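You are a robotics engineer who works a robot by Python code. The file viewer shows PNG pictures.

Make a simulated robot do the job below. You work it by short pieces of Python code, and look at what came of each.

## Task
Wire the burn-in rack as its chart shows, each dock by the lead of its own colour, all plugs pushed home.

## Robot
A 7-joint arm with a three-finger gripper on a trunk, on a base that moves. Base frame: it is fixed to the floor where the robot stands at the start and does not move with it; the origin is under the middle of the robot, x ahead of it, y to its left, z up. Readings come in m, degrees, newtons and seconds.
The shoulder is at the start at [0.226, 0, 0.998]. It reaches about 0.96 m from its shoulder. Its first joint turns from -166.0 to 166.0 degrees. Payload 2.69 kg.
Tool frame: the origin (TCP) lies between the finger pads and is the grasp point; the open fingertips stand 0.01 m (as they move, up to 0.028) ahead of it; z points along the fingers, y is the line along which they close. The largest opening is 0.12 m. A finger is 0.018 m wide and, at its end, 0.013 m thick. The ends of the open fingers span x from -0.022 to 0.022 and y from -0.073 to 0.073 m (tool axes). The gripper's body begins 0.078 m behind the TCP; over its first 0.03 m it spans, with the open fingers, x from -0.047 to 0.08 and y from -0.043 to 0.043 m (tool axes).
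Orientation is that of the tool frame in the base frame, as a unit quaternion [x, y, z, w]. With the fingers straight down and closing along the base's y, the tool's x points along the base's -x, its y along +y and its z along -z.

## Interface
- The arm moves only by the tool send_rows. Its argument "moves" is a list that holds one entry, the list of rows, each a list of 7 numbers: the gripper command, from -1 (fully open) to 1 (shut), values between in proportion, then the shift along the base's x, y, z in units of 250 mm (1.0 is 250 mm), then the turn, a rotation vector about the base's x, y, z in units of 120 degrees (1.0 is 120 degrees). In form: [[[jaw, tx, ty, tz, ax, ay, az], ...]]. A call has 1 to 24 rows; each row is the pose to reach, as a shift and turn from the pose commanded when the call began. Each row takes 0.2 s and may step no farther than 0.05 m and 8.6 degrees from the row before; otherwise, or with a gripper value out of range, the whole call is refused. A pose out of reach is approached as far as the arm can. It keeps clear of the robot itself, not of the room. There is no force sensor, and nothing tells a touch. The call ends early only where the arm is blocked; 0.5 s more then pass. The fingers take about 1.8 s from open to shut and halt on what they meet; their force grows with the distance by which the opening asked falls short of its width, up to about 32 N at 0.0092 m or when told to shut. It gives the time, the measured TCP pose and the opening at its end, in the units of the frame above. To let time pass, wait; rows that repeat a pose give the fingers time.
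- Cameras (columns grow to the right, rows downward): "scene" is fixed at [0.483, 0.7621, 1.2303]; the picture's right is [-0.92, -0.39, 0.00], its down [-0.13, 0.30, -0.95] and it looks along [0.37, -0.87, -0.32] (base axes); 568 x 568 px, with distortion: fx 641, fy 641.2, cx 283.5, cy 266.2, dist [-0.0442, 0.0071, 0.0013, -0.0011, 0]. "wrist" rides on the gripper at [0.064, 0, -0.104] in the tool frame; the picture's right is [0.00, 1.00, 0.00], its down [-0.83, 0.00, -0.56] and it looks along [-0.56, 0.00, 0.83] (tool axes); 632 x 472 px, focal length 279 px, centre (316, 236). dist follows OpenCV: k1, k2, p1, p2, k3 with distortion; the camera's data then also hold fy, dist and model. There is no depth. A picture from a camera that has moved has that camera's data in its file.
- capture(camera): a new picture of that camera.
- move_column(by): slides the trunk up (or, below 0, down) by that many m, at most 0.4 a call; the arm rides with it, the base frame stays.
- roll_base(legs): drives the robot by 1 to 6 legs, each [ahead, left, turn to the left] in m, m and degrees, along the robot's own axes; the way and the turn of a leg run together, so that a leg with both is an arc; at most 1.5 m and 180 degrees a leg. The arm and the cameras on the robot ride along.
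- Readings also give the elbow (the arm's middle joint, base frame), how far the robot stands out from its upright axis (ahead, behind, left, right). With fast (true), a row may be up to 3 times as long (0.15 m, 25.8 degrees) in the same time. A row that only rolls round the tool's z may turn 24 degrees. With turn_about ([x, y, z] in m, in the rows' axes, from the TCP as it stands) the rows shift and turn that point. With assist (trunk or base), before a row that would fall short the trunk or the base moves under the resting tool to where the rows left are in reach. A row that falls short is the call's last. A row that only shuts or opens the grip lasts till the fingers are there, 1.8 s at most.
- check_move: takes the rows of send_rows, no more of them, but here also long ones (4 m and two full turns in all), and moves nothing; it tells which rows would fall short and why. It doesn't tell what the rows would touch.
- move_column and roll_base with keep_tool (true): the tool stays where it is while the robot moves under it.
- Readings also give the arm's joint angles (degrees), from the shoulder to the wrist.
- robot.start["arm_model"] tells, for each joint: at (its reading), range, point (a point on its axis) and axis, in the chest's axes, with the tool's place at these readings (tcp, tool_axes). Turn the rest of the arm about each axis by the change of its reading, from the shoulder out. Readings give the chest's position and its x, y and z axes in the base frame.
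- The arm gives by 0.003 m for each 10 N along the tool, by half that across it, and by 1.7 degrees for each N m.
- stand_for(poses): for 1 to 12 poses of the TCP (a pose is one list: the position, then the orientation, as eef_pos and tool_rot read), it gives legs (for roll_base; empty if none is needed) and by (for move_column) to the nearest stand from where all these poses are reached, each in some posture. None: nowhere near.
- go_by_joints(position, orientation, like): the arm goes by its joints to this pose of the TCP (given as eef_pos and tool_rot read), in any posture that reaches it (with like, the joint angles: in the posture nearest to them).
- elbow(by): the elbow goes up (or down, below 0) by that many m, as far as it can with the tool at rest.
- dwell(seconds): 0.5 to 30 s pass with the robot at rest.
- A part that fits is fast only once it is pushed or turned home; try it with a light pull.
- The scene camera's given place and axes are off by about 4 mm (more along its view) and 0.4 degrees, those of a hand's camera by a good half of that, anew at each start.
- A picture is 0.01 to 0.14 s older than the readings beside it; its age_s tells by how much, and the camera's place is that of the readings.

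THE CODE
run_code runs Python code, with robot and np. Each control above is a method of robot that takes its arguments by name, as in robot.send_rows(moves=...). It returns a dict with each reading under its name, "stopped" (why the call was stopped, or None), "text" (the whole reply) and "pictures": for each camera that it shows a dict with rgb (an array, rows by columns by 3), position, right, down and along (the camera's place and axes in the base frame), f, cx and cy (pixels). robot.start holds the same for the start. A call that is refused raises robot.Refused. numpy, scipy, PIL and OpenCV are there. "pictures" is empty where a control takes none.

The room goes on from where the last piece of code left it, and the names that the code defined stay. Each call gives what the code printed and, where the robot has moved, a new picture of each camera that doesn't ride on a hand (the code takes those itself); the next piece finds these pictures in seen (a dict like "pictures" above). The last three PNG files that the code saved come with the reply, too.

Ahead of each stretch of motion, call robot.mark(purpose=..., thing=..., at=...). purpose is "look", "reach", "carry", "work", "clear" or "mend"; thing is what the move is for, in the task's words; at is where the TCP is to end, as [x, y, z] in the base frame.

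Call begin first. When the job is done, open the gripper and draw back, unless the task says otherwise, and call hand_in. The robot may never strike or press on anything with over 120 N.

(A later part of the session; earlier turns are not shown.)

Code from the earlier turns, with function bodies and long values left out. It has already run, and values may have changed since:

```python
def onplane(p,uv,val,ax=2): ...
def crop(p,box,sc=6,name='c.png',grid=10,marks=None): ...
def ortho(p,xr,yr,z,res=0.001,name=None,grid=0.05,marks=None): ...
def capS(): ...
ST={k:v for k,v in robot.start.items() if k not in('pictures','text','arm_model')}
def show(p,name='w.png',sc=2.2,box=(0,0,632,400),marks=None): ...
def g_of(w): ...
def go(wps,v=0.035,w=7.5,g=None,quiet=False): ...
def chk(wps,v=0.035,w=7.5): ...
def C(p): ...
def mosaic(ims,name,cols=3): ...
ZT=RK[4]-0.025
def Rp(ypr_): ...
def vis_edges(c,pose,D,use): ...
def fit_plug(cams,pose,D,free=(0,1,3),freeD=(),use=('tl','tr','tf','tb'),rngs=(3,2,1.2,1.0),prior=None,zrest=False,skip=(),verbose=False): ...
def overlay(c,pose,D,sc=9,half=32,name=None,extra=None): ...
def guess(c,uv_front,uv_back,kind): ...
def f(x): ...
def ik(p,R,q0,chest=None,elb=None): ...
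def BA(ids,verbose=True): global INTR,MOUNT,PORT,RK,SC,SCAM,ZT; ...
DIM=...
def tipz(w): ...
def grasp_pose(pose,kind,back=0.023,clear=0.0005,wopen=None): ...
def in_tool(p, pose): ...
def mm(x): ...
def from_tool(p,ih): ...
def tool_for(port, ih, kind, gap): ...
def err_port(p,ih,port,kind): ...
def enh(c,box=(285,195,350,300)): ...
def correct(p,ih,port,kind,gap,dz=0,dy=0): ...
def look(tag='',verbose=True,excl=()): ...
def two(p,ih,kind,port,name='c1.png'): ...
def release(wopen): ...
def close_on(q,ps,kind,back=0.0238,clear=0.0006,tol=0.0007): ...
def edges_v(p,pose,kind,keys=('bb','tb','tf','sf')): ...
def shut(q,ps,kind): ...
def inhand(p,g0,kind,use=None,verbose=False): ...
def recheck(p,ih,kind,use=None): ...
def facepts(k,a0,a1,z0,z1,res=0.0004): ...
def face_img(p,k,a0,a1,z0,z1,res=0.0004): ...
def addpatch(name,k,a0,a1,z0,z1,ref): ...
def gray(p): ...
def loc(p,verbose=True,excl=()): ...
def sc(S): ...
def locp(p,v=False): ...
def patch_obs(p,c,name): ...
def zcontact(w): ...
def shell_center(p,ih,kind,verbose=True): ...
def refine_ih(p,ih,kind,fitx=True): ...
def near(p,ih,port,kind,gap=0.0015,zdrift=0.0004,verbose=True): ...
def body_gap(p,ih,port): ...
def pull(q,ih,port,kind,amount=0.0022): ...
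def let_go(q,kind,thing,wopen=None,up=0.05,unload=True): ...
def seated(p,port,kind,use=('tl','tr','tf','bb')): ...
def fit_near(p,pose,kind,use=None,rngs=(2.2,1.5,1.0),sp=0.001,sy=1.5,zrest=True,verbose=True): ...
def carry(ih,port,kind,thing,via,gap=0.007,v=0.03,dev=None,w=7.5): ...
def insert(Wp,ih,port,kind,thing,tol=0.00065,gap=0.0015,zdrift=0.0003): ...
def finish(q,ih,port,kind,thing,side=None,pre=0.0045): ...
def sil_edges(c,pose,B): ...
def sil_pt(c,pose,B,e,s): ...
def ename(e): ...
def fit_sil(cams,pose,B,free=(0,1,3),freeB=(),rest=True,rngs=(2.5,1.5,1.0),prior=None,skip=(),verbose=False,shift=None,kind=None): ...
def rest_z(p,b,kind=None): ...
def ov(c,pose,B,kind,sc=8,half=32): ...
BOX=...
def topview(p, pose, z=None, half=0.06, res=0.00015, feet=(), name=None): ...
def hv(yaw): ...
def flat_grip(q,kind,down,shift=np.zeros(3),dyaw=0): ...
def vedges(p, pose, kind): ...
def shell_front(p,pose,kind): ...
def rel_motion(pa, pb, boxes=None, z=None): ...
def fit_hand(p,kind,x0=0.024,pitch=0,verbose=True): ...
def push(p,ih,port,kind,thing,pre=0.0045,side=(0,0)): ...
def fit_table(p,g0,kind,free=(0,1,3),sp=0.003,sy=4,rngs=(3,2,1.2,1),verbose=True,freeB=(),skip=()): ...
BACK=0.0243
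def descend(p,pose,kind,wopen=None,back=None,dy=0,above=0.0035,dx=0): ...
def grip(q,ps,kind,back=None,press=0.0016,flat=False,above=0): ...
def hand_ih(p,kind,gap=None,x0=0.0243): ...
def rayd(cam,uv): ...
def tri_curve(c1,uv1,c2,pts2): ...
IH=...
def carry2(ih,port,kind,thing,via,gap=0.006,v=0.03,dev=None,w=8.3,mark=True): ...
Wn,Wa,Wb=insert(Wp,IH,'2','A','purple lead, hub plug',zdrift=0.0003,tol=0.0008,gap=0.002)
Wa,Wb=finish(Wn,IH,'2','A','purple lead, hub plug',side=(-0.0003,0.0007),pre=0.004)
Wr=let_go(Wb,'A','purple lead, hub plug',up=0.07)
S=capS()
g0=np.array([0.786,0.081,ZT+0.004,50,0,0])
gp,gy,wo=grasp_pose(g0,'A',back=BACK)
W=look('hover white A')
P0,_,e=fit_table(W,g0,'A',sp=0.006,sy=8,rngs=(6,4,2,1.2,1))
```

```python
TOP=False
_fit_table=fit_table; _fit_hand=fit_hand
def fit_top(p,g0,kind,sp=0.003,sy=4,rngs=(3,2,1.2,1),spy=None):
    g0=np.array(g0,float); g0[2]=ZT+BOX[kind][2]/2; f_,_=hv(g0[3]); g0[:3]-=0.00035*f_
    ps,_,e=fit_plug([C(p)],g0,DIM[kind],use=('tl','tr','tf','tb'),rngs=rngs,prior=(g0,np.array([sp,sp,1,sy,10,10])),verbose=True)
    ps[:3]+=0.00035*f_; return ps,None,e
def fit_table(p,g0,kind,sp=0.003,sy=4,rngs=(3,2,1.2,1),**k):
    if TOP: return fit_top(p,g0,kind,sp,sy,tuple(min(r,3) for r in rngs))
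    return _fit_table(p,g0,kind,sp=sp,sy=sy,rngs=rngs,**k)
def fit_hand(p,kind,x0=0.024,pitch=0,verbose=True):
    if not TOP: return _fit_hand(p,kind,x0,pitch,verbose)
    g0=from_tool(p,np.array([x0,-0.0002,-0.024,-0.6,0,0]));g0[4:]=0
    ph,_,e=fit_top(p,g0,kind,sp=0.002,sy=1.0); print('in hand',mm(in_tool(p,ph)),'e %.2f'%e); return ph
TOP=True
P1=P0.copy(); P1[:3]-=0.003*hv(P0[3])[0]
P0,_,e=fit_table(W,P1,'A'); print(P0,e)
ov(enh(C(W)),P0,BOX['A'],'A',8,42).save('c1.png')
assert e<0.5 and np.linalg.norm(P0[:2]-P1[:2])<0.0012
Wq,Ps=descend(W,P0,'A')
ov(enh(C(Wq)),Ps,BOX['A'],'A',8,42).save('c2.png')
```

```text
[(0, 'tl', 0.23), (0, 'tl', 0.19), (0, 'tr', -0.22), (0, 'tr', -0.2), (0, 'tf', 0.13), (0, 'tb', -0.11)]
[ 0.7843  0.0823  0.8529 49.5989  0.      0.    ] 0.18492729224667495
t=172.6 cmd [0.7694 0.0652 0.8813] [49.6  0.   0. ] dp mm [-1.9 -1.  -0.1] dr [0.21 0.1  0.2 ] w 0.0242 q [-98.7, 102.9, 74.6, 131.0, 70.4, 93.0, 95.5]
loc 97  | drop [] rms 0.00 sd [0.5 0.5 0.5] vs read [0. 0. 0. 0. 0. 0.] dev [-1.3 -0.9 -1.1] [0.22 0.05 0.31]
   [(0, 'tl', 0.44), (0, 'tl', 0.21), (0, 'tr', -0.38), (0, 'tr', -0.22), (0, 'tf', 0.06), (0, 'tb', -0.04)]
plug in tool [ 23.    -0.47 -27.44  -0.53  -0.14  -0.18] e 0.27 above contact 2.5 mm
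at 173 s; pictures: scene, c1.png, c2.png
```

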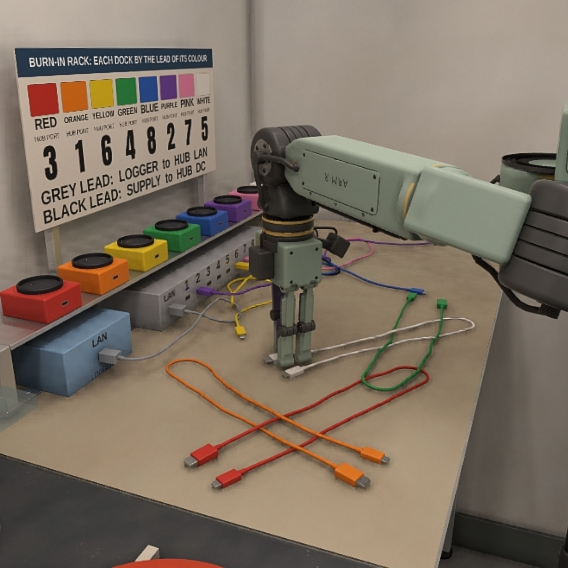

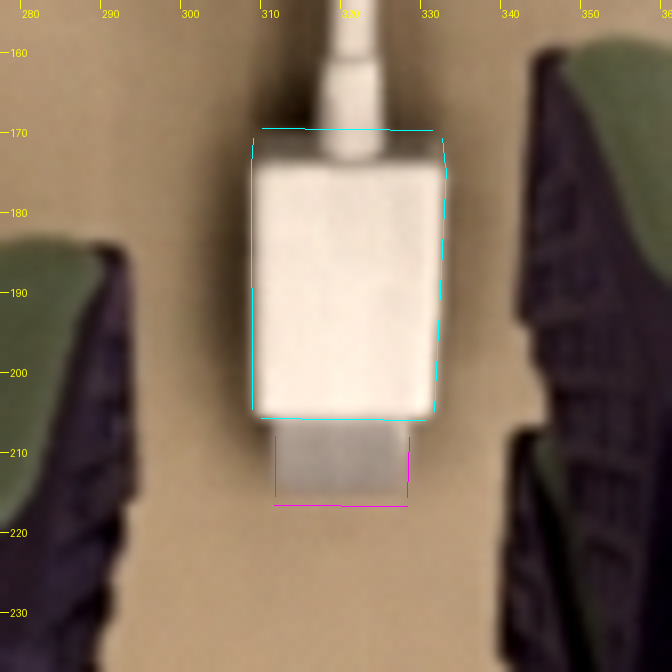

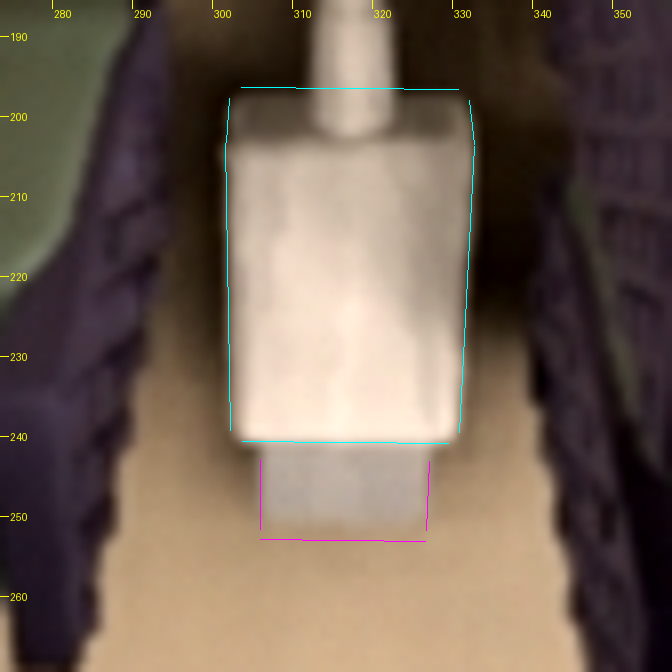

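```python
Wg,IH0=grip(Wq,Ps,'A',press=0.002); IH=hand_ih(Wg,'A',0.0003)
```

```text
t=174.1 cmd [0.7683 0.0639 0.8763] [49.6  0.   0. ] dp mm [-0.4 -0.4  2. ] dr [ 0.05 -0.1   0.3 ] w 0.0161 q [-98.7, 102.5, 75.0, 131.4, 70.8, 92.7, 95.3]
loc 98  | drop [] rms 0.00 sd [0.5 0.5 0.5] vs read [0. 0. 0. 0. 0. 0.] dev [ 0.  -0.3  1.5] [ 0.07 -0.13  0.38]
tip gap 0.61 by reading before: 3.02, commanded down 5.02
   [(0, 'tl', 0.46), (0, 'tl', 0.57), (0, 'tr', -0.42), (0, 'tr', -0.62), (0, 'tf', 0.03), (0, 'tb', -0.03)]
in hand [ 24.95  -0.12 -24.58  -0.62  -0.14   0.05] e 0.43
edges {'bb': array([202.4 ,  33.77]), 'tb': array([209.59,  29.63]), 'tf': array([246.51,  48.84])}
   [(0, 'tl', 0.47), (0, 'tl', 0.59), (0, 'tr', -0.44), (0, 'tr', -0.63), (0, 'tf', 0.01), (0, 'tb', -0.01)]
in hand [ 25.04  -0.12 -24.73  -0.62  -0.14   0.05] e 0.44
shell centre y -0.11 mm at x 30.2, width 12.00, strength 21
ih [ 24.69  -0.11 -24.73  -0.36   0.     0.  ]
at 174 s; pictures: scene, g.png
```

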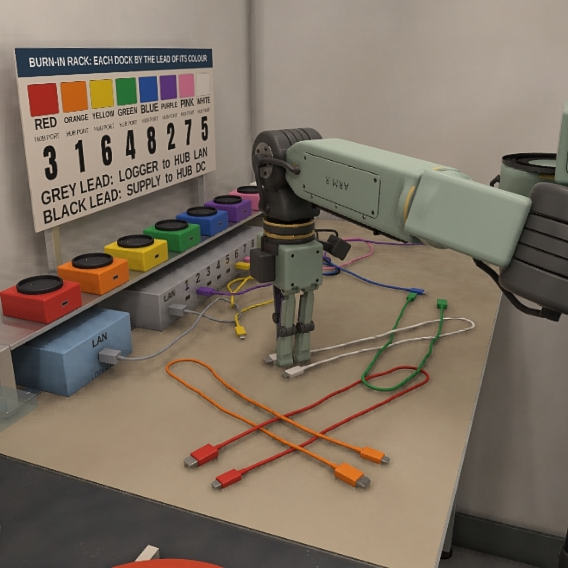

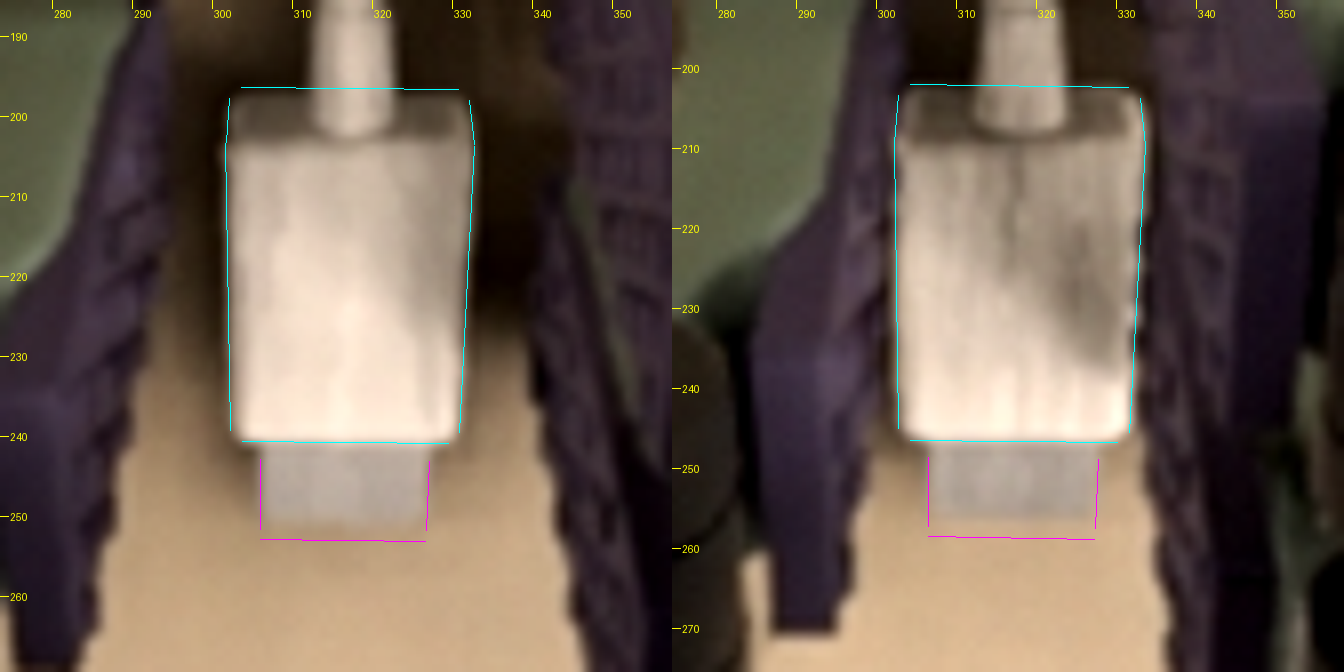

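```python
IH[2]=-0.0250; IH[1]=-0.00018; IH[3]=-0.6
Wp=carry2(IH,'5','A','white lead, hub plug',[([0.77,0.06,0.895],49),([0.795,0.0,0.93],32),([0.85,-0.10,0.94],10),([0.897,-0.15,0.935],1.2)],v=0.032)
show(Wp,'w.png'); two(Wp,IH,'A','5')
S=capS(); ortho(sc(S),(0.5,1.05),(-0.65,0.38),ZT+0.003,0.0008,'o.png')
```

```text
t=177.6 cmd [ 0.9299 -0.1564  0.8985] [1.2 0.  0. ] dp mm [-0.  -0.6  0.6] dr [0.11 0.   0.09] w 0.0161 q [-50.8, 106.6, 81.3, 108.3, 71.5, 92.8, 119.4]
loc 99 1 d1 d2 d5 d7 d8 DCD DCM | drop ['3'] rms 0.12 sd [0.03 0.05 0.07] vs read [-0.62 -0.13 -0.24 -0.01  0.03 -0.01] dev [-0.5 -0.6  0.7] [ 0.09 -0.01  0.22]
err [-6.02 -0.4   0.34  0.22  0.01  0.09]
at 178 s; pictures: scene, w.png, c1.png, o.png
```

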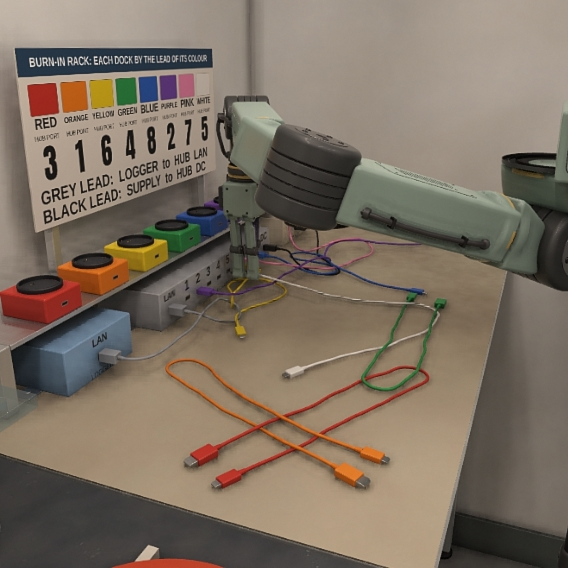

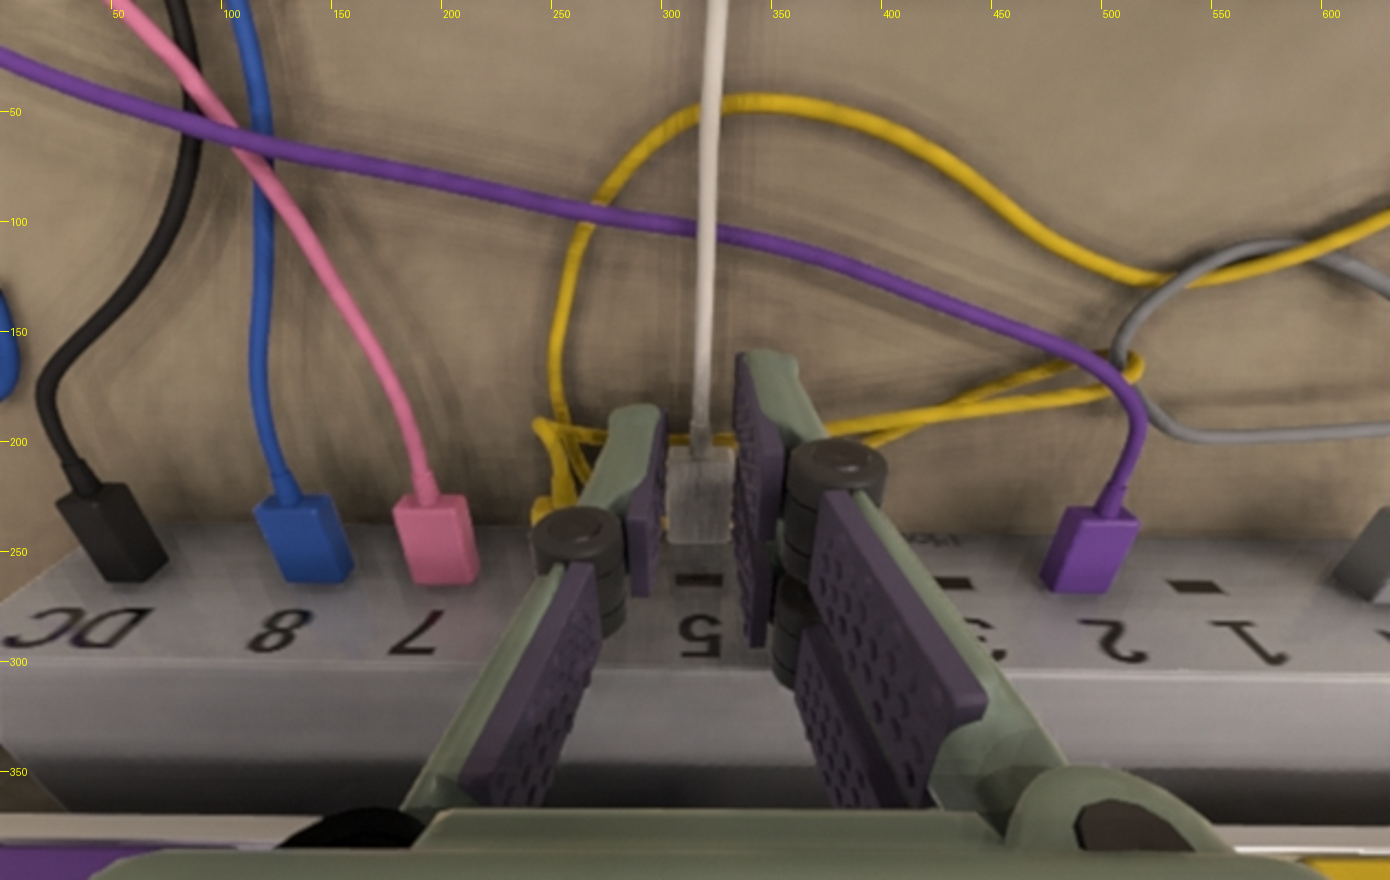

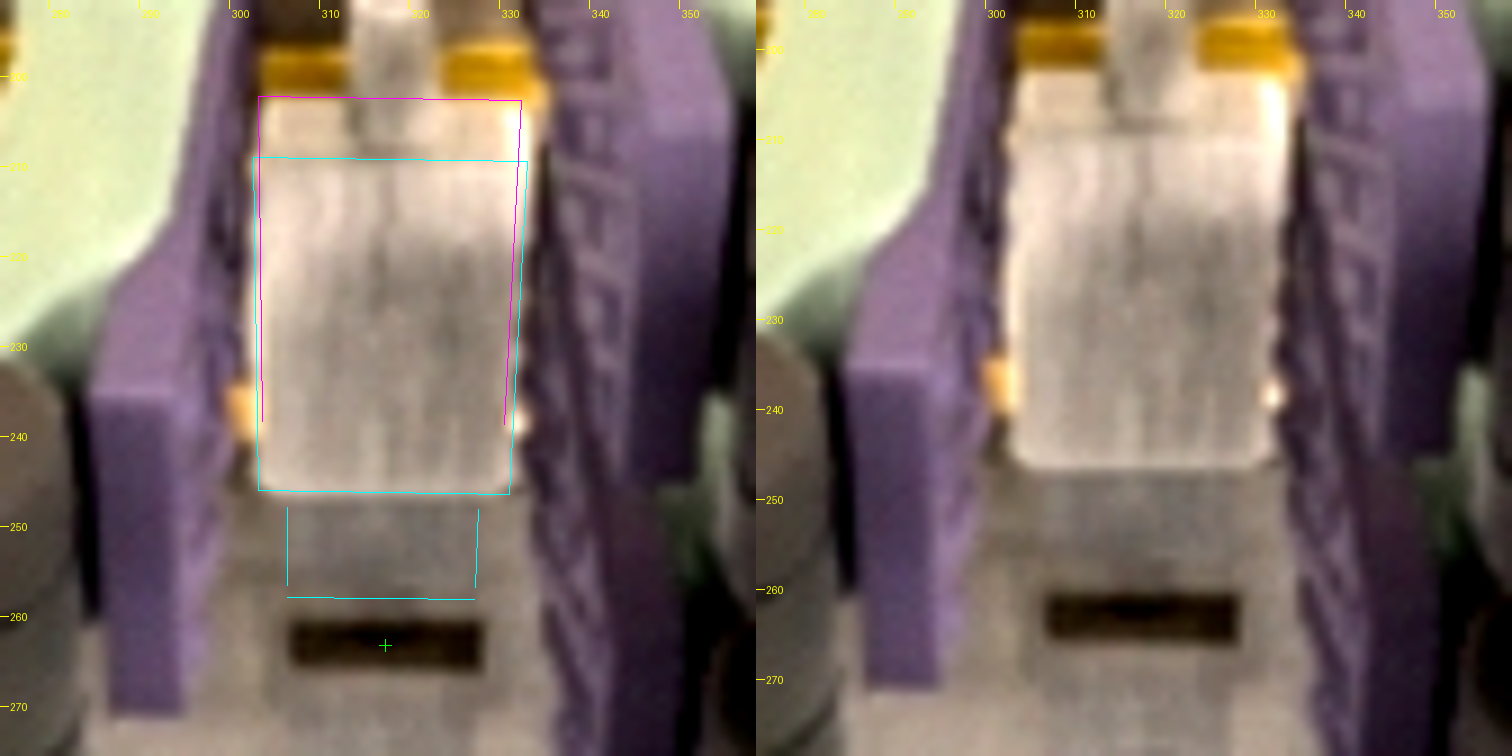

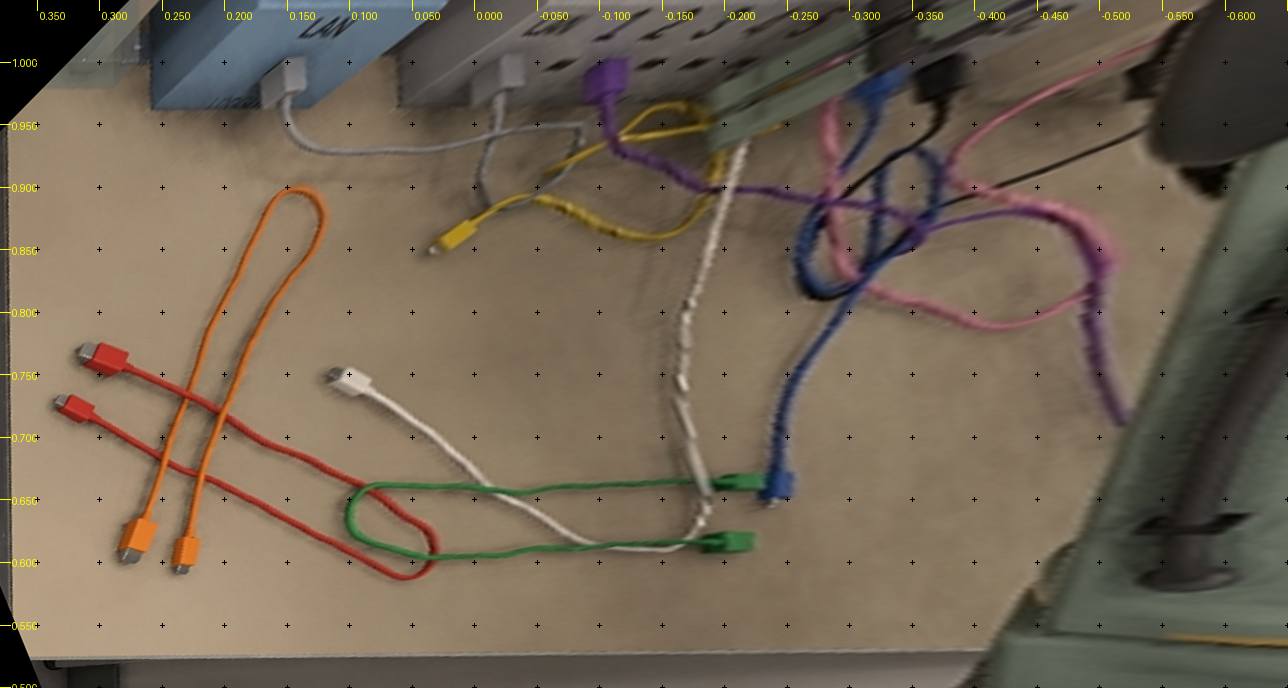

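```python
Wn,Wa,Wb=insert(Wp,IH,'5','A','white lead, hub plug',zdrift=0.0,tol=0.0009,gap=0.002)
```

```text
t=178.5 cmd [ 0.934  -0.156   0.8981] [1.2 0.  0. ] dp mm [-2.1 -0.4  0.1] dr [0.11 0.   0.09] w 0.0161 q [-50.4, 106.5, 81.6, 107.5, 71.7, 92.9, 119.9]
loc 100 1 d1 d2 d5 d7 d8 DCD | drop ['3'] rms 0.12 sd [0.03 0.05 0.07] vs read [ 0.39 -0.22 -0.36  0.    0.07 -0.01] dev [-0.6 -0.5  0.2] [0.09 0.07 0.19]
err [-2.14  0.05 -0.56  0.19 -0.06  0.09]
t=180.4 cmd [ 0.9501 -0.1559  0.8987] [1.2 0.  0. ] dp mm [-5.2 -0.7  0.4] dr [ 0.22  0.69 -0.03] w 0.0161 q [-48.8, 106.4, 82.3, 104.3, 71.6, 93.8, 121.5]
loc 101 1 3 d1 d2 d3 d5 d7 d8 | drop [] rms 0.11 sd [0.03 0.04 0.05] vs read [-0.27  0.39  0.44 -0.01  0.02  0.06] dev [-5.3 -0.5  1. ] [0.18 0.71 0.17]
body gap 0.42 mm slip 0.34 err [ 9.08  0.11  0.42  0.17 -0.71  0.19]
t=181.3 cmd [ 0.9426 -0.1559  0.8987] [1.2 0.  0. ] dp mm [ 1.9 -0.7 -0.1] dr [-0.11 -0.34 -0.03] w 0.0161 q [-49.6, 106.4, 81.9, 105.6, 72.3, 93.0, 121.0]
loc 102 1 3 d1 d2 d3 d5 d7 d8 | drop [] rms 0.09 sd [0.03 0.04 0.05] vs read [-0.02  0.09  0.61  0.02  0.07  0.02] dev [ 1.7 -0.4  0.6] [ 0.03 -0.26  0.19]
after pull: body gap 0.46 mm err [9.04 0.1  0.54 0.19 0.26 0.03]
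at 181 s; pictures: scene, c1.png
```

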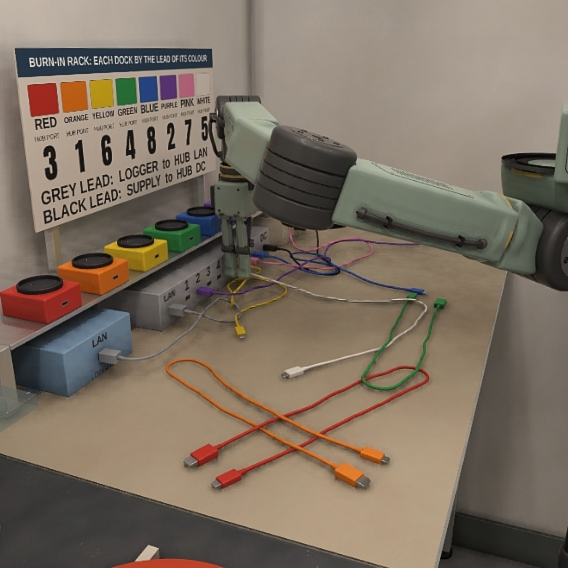

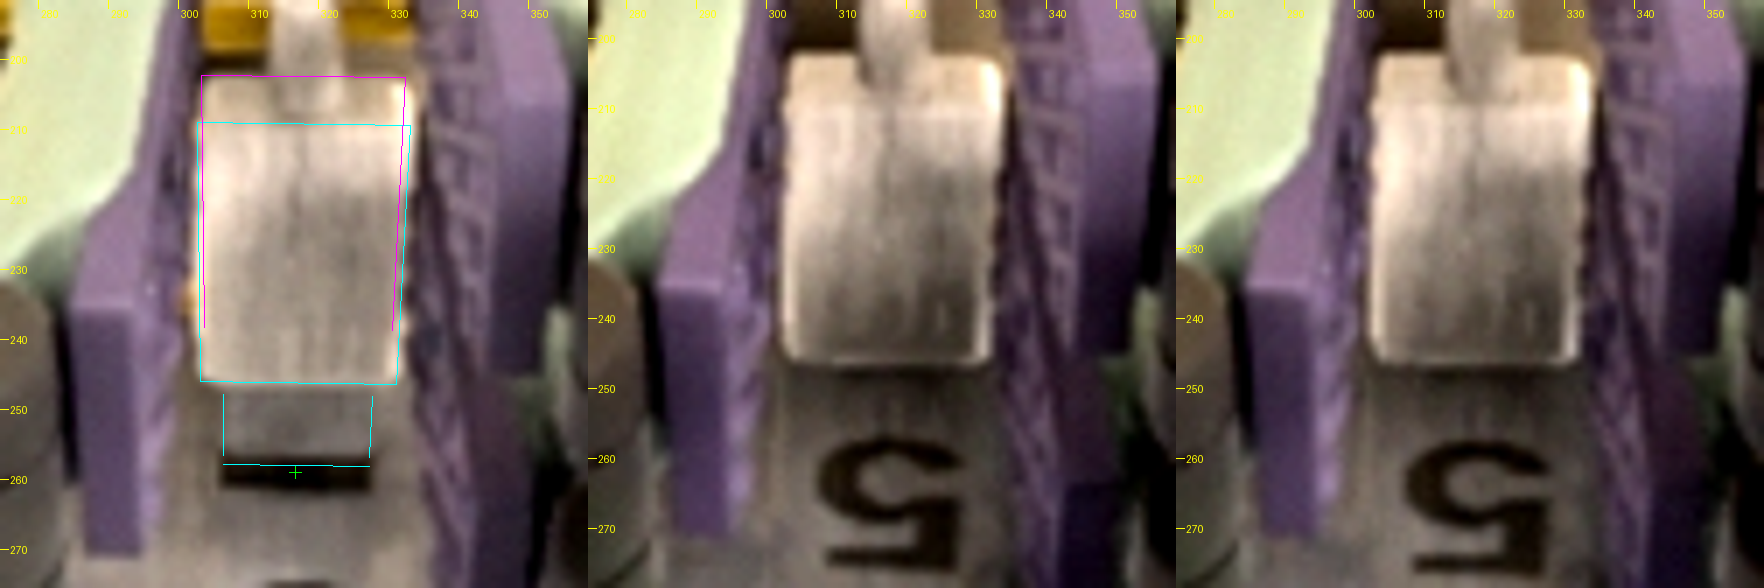

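```python
Wr=let_go(Wb,'A','white lead, hub plug',wopen=0.022,up=0.07); seated(Wr,'5','A',use=('tl','tr','tf','tb')); show(Wr,'w.png')
S=capS(); ortho(sc(S),(0.5,1.05),(-0.65,0.38),ZT+0.003,0.0008,'o.png'); crop(enh(sc(S)),(340,275,470,365),9,'c1.png')
```

```text
loc 103 1 yellow purple d1 d2 d5 d7 d8 DCD DCC LANA LANN DCM | drop ['LANL'] rms 0.10 sd [0.06 0.08 0.05] vs read [-0.88  0.29 -0.06 -0.04  0.04  0.05] dev [ 0.2 -1.3  1. ] [-0.16  0.1   0.24]
   [(0, 'tl', 0.36), (0, 'tl', 0.47), (0, 'tr', -0.35), (0, 'tr', -0.47), (0, 'tf', 0.02), (0, 'tb', -0.02)]
5 seated gap 0.24 side 0.14 yaw -0.1 e 0.34
at 183 s; pictures: scene, w.png, o.png, c1.png
```

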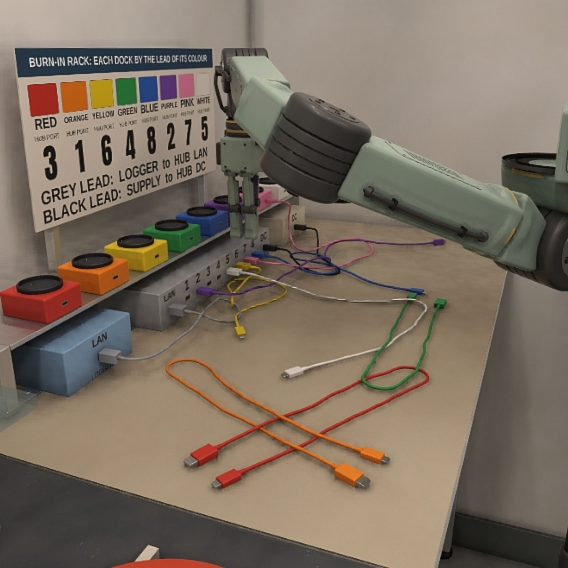

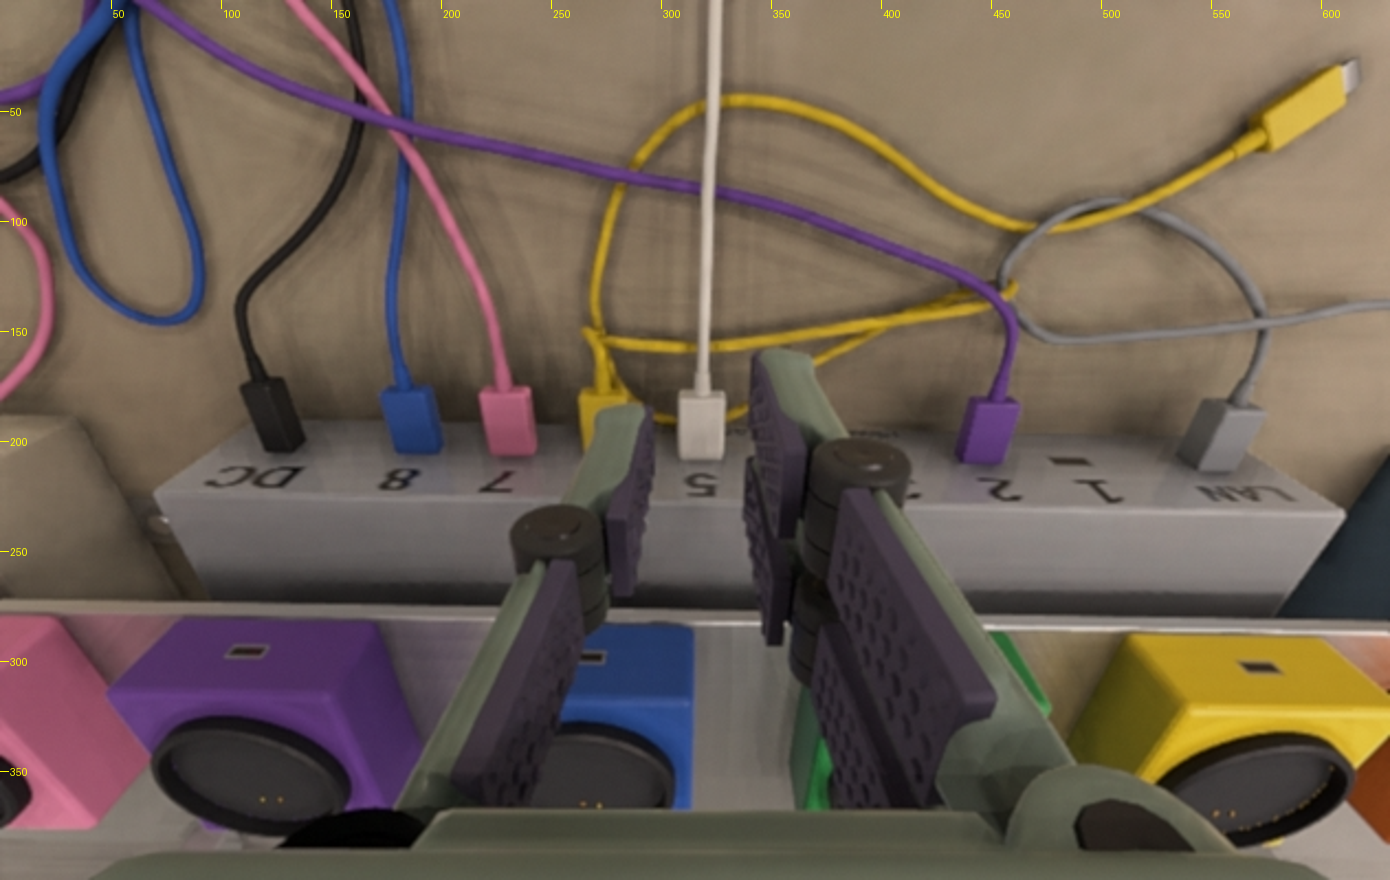

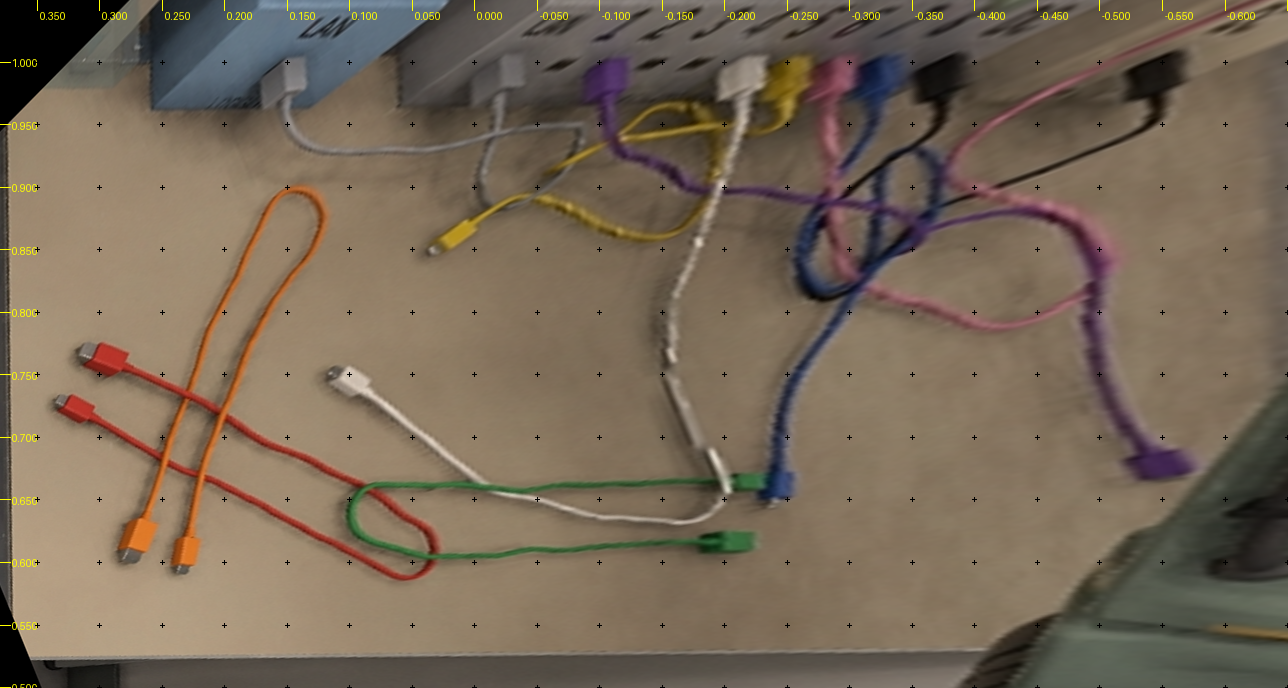

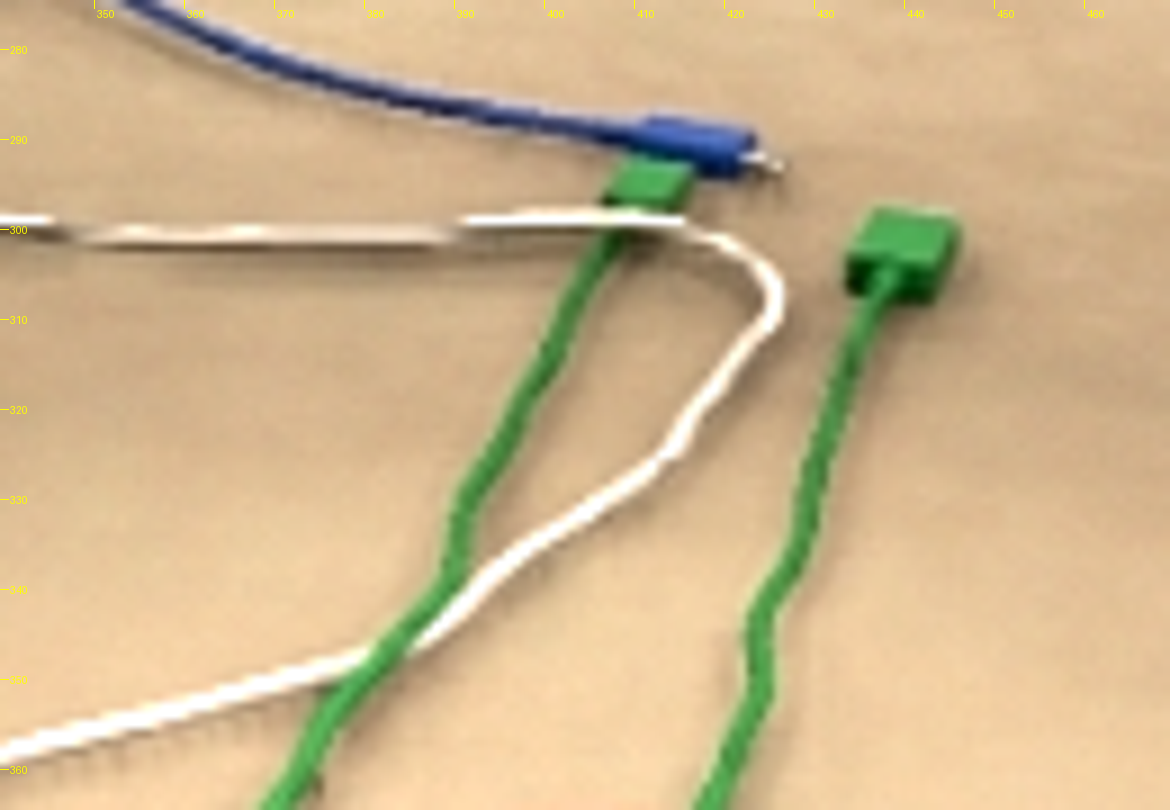

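```python
TOP=False
c=sc(S); crop(enh(c),(415,228,460,256),24,'c1.png')
g0=guess(c,(442.5,240.5),(434.5,240.3),'C'); print(g0)
gp,gy,wo=grasp_pose(np.r_[g0[:3],205,0,0],'C'); print(gp,gy)
chk([([0.86,-0.25,0.975],30),([0.76,-0.42,0.97],130),(gp+[0,0,0.07],205),(gp,205)])
print(ST['joint angles'],[j['range'] for j in robot.start['arm_model']['joints']] if 'joints' in robot.start['arm_model'] else robot.start['arm_model'].keys())
```

```text
len 0.0166
[   0.6701   -0.5496    0.8519 -161.9783    0.        0.    ]
[ 0.691  -0.5399  0.8771] 205.0
would fall short: row 20, 21, 22, 23, 24 (row 20: joint 6, 7 at its end (1 is at the shoulder); short by 0.003 m and 69.0 degrees; another posture of the arm reaches the last pose; with assist the robot looks for a place from which the rows are in reach)
[-50.0, 111.0, 75.2, 102.6, 65.8, 98.8, 121.4] dict_keys(['at', 'range', 'point', 'axis', 'slides', 'tcp', 'tool_axes'])
at 183 s; pictures: scene, c1.png
```

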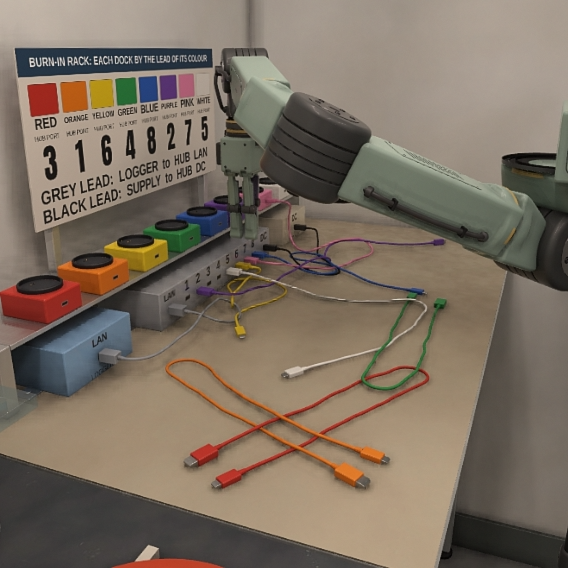

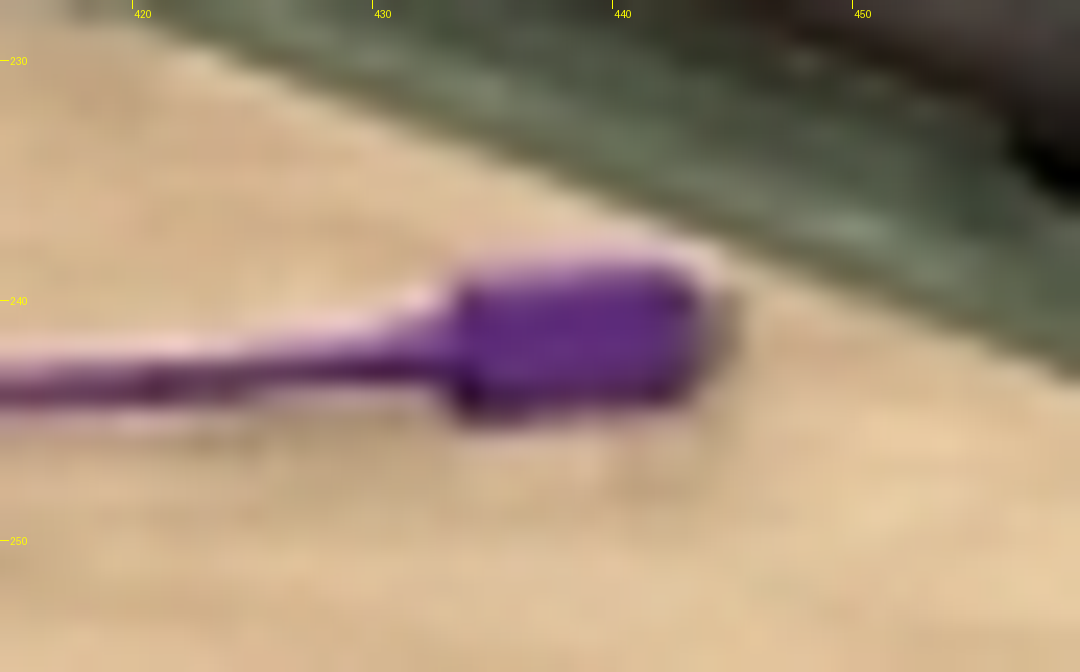

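```python
print(robot.start['arm_model']['range'])
a=onplane(c,(443,241.3),ZT+0.0065); b=onplane(c,(433.5,242),ZT+0.0065); print(a,b,np.degrees(np.arctan2(*(a-b)[1::-1])))
g0=np.r_[a[:2],ZT+0.006,205,0,0]; gp,gy,wo=grasp_pose(g0,'C',back=BACK)
robot.mark(purpose='reach',thing='purple lead, dock plug',at=list(map(float,gp)))
go([([0.87,-0.2,0.975],18),([0.78,-0.37,0.97],105),(gp+[0.005,0.015,0.062],190),(gp+[0,0,0.05],205)],g=g_of(0.026),v=0.035,w=8.5)
W=look('hover purple C'); show(W,'w.png')
S=capS(); crop(enh(sc(S)),(415,222,470,262),20,'c1.png'); crop(enh(C(W)),(275,140,359,224),9,'c2.png')
```

```text
[[-164.0, 164.0], [-66.0, 124.0], [-147.0, 147.0], [2.0, 147.0], [-164.0, 164.0], [-115.0, 115.0], [-172.0, 172.0]]
[ 0.668  -0.5426  0.8554] [ 0.6854 -0.5296  0.8554] -143.16399396286033
t=189.1 cmd [ 0.69   -0.5323  0.9271] [205.   0.   0.] dp mm [-1.  -0.2  1.5] dr [ 0.05 -0.22  0.07] w 0.0261 q [7.8, 110.3, 81.0, 103.0, 68.3, 93.7, -138.3]
loc 104  | drop [] rms 0.00 sd [0.5 0.5 0.5] vs read [0. 0. 0. 0. 0. 0.] dev [-0.7 -0.6  0.9] [-0.02 -0.17  0.21]
at 189 s; pictures: scene, w.png, c1.png, c2.png
```

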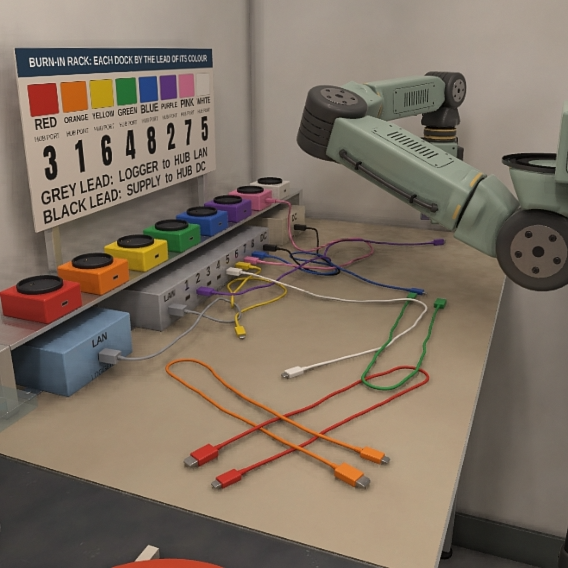

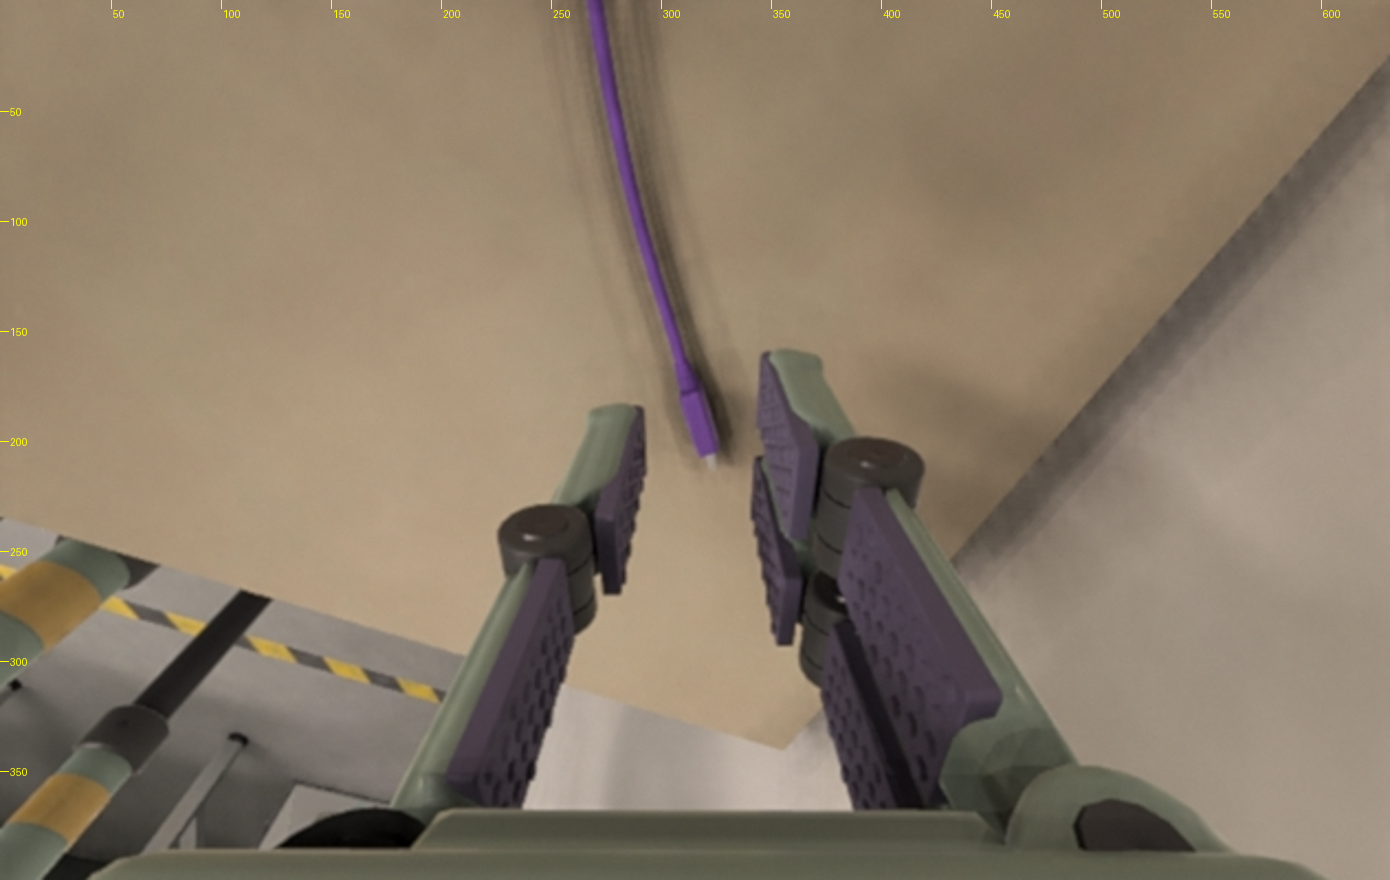

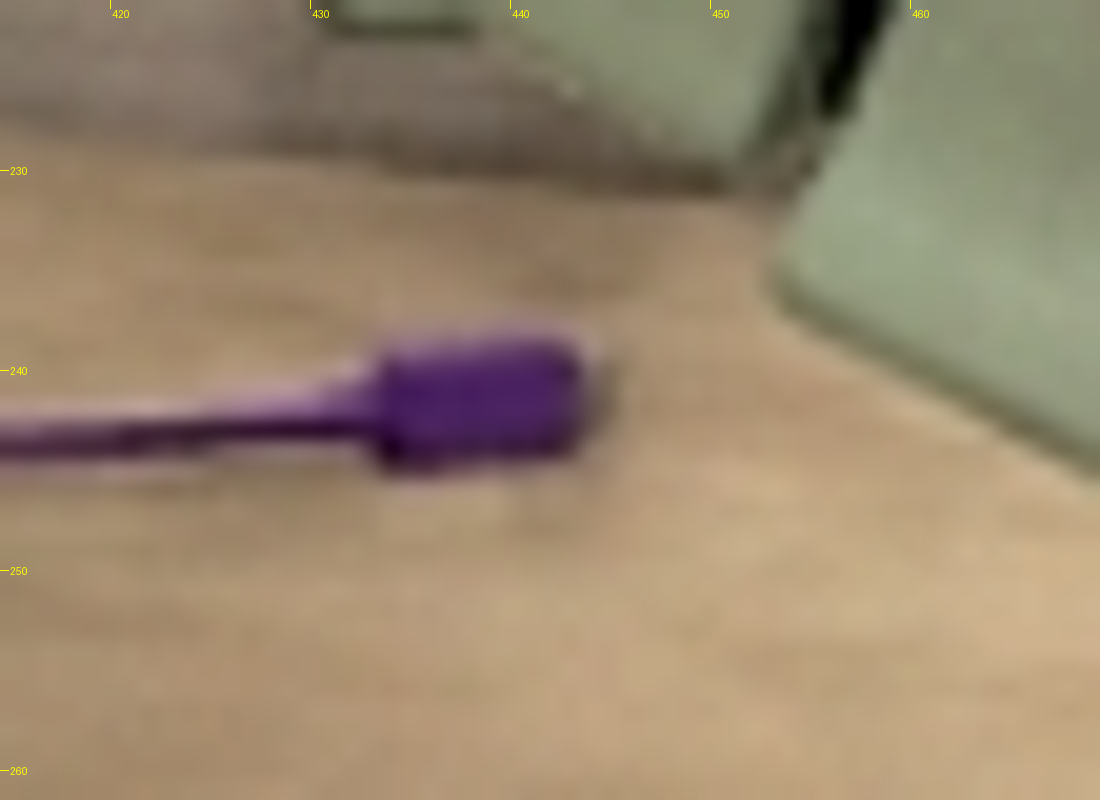

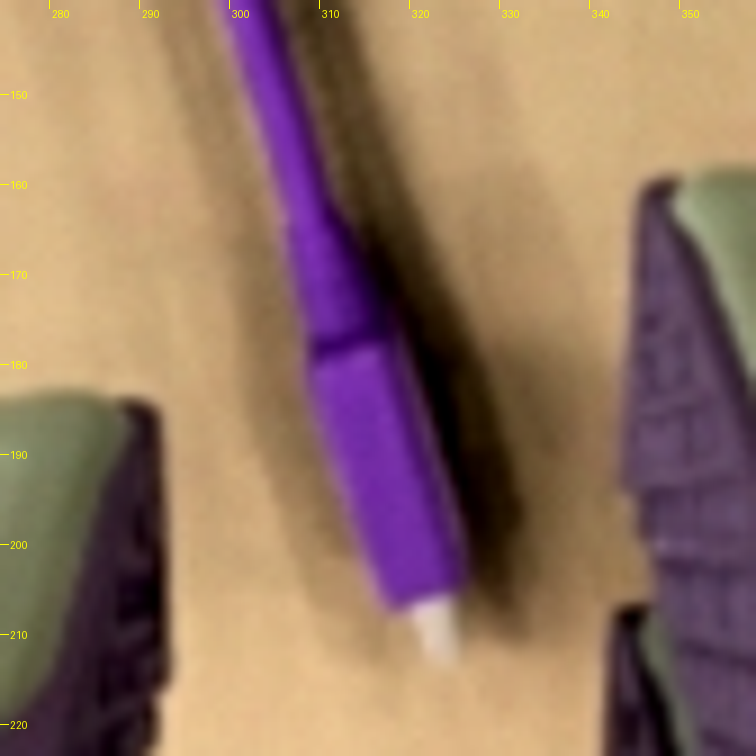

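```python
res=[]
a=onplane(C(W),(321,206),ZT+0.012)
for r0 in (-72,-80,-90,-100):
    g1=np.r_[a[:2],ZT+0.006,221,0,r0]; g1[2]=rest_z(g1,BOX['C'],'C')
    ps,_,e=fit_sil([C(W)],g1,BOX['C'],free=(0,1,3,5),kind='C',verbose=True,rngs=(2.5,1.5,1,1),prior=(g1,np.array([.003,.003,1,5,10,12])))
    print(ps.round(4),round(e,2)); res.append(ps)
mosaic([ov(enh(C(W)),p,BOX['C'],'C',8,36) for p in res],'c1.png',2)
```

```text
0x:RD=-0.24 0x:RD=0.03 0x:LT=0.10 0x:LT=-0.16 0y:BD=-1.04 0y:BD=0.11 0y:FT=-0.22 0y:FT=-0.01 0z:BL=1.01 0z:FR=0.00 sd [0.16 0.13 0.78 1.  ] shift [[0.0, 0.0]]
[  0.6694  -0.5463   0.855  223.5896   0.     -88.4061] 0.48
   0x:RD=-0.23 0x:RD=0.03 0x:LT=0.11 0x:LT=-0.14 0y:BD=-1.04 0y:BD=0.16 0y:FT=-0.21 0y:FT=0.01 0z:BL=1.01 0z:FR=-0.01 sd [0.16 0.13 0.78 0.98] shift [[0.0, 0.0]]
[  0.6694  -0.5463   0.855  223.5878   0.     -88.4662] 0.48
   0x:RD=-0.24 0x:RD=0.02 0x:LT=0.12 0x:LT=-0.13 0y:BD=-1.03 0y:BD=0.15 0y:FT=-0.21 0y:FT=0.00 0z:BL=1.01 0z:FR=-0.01 sd [0.16 0.13 0.79 0.98] shift [[0.0, 0.0]]
[  0.6694  -0.5463   0.855  223.5727   0.     -88.5239] 0.47
   0x:RT=-0.12 0x:RT=0.19 0x:LD=0.13 0x:LD=-0.22 0y:BT=0.19 0y:BT=-0.18 0z:BL=0.79 0z:FR=-0.08 sd [0.23 0.22 1.13 1.08] shift [[0.0, 0.0]]
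[   0.669    -0.5454    0.8556  219.8466    0.     -105.377 ] 0.32
at 189 s; pictures: c1.png
```

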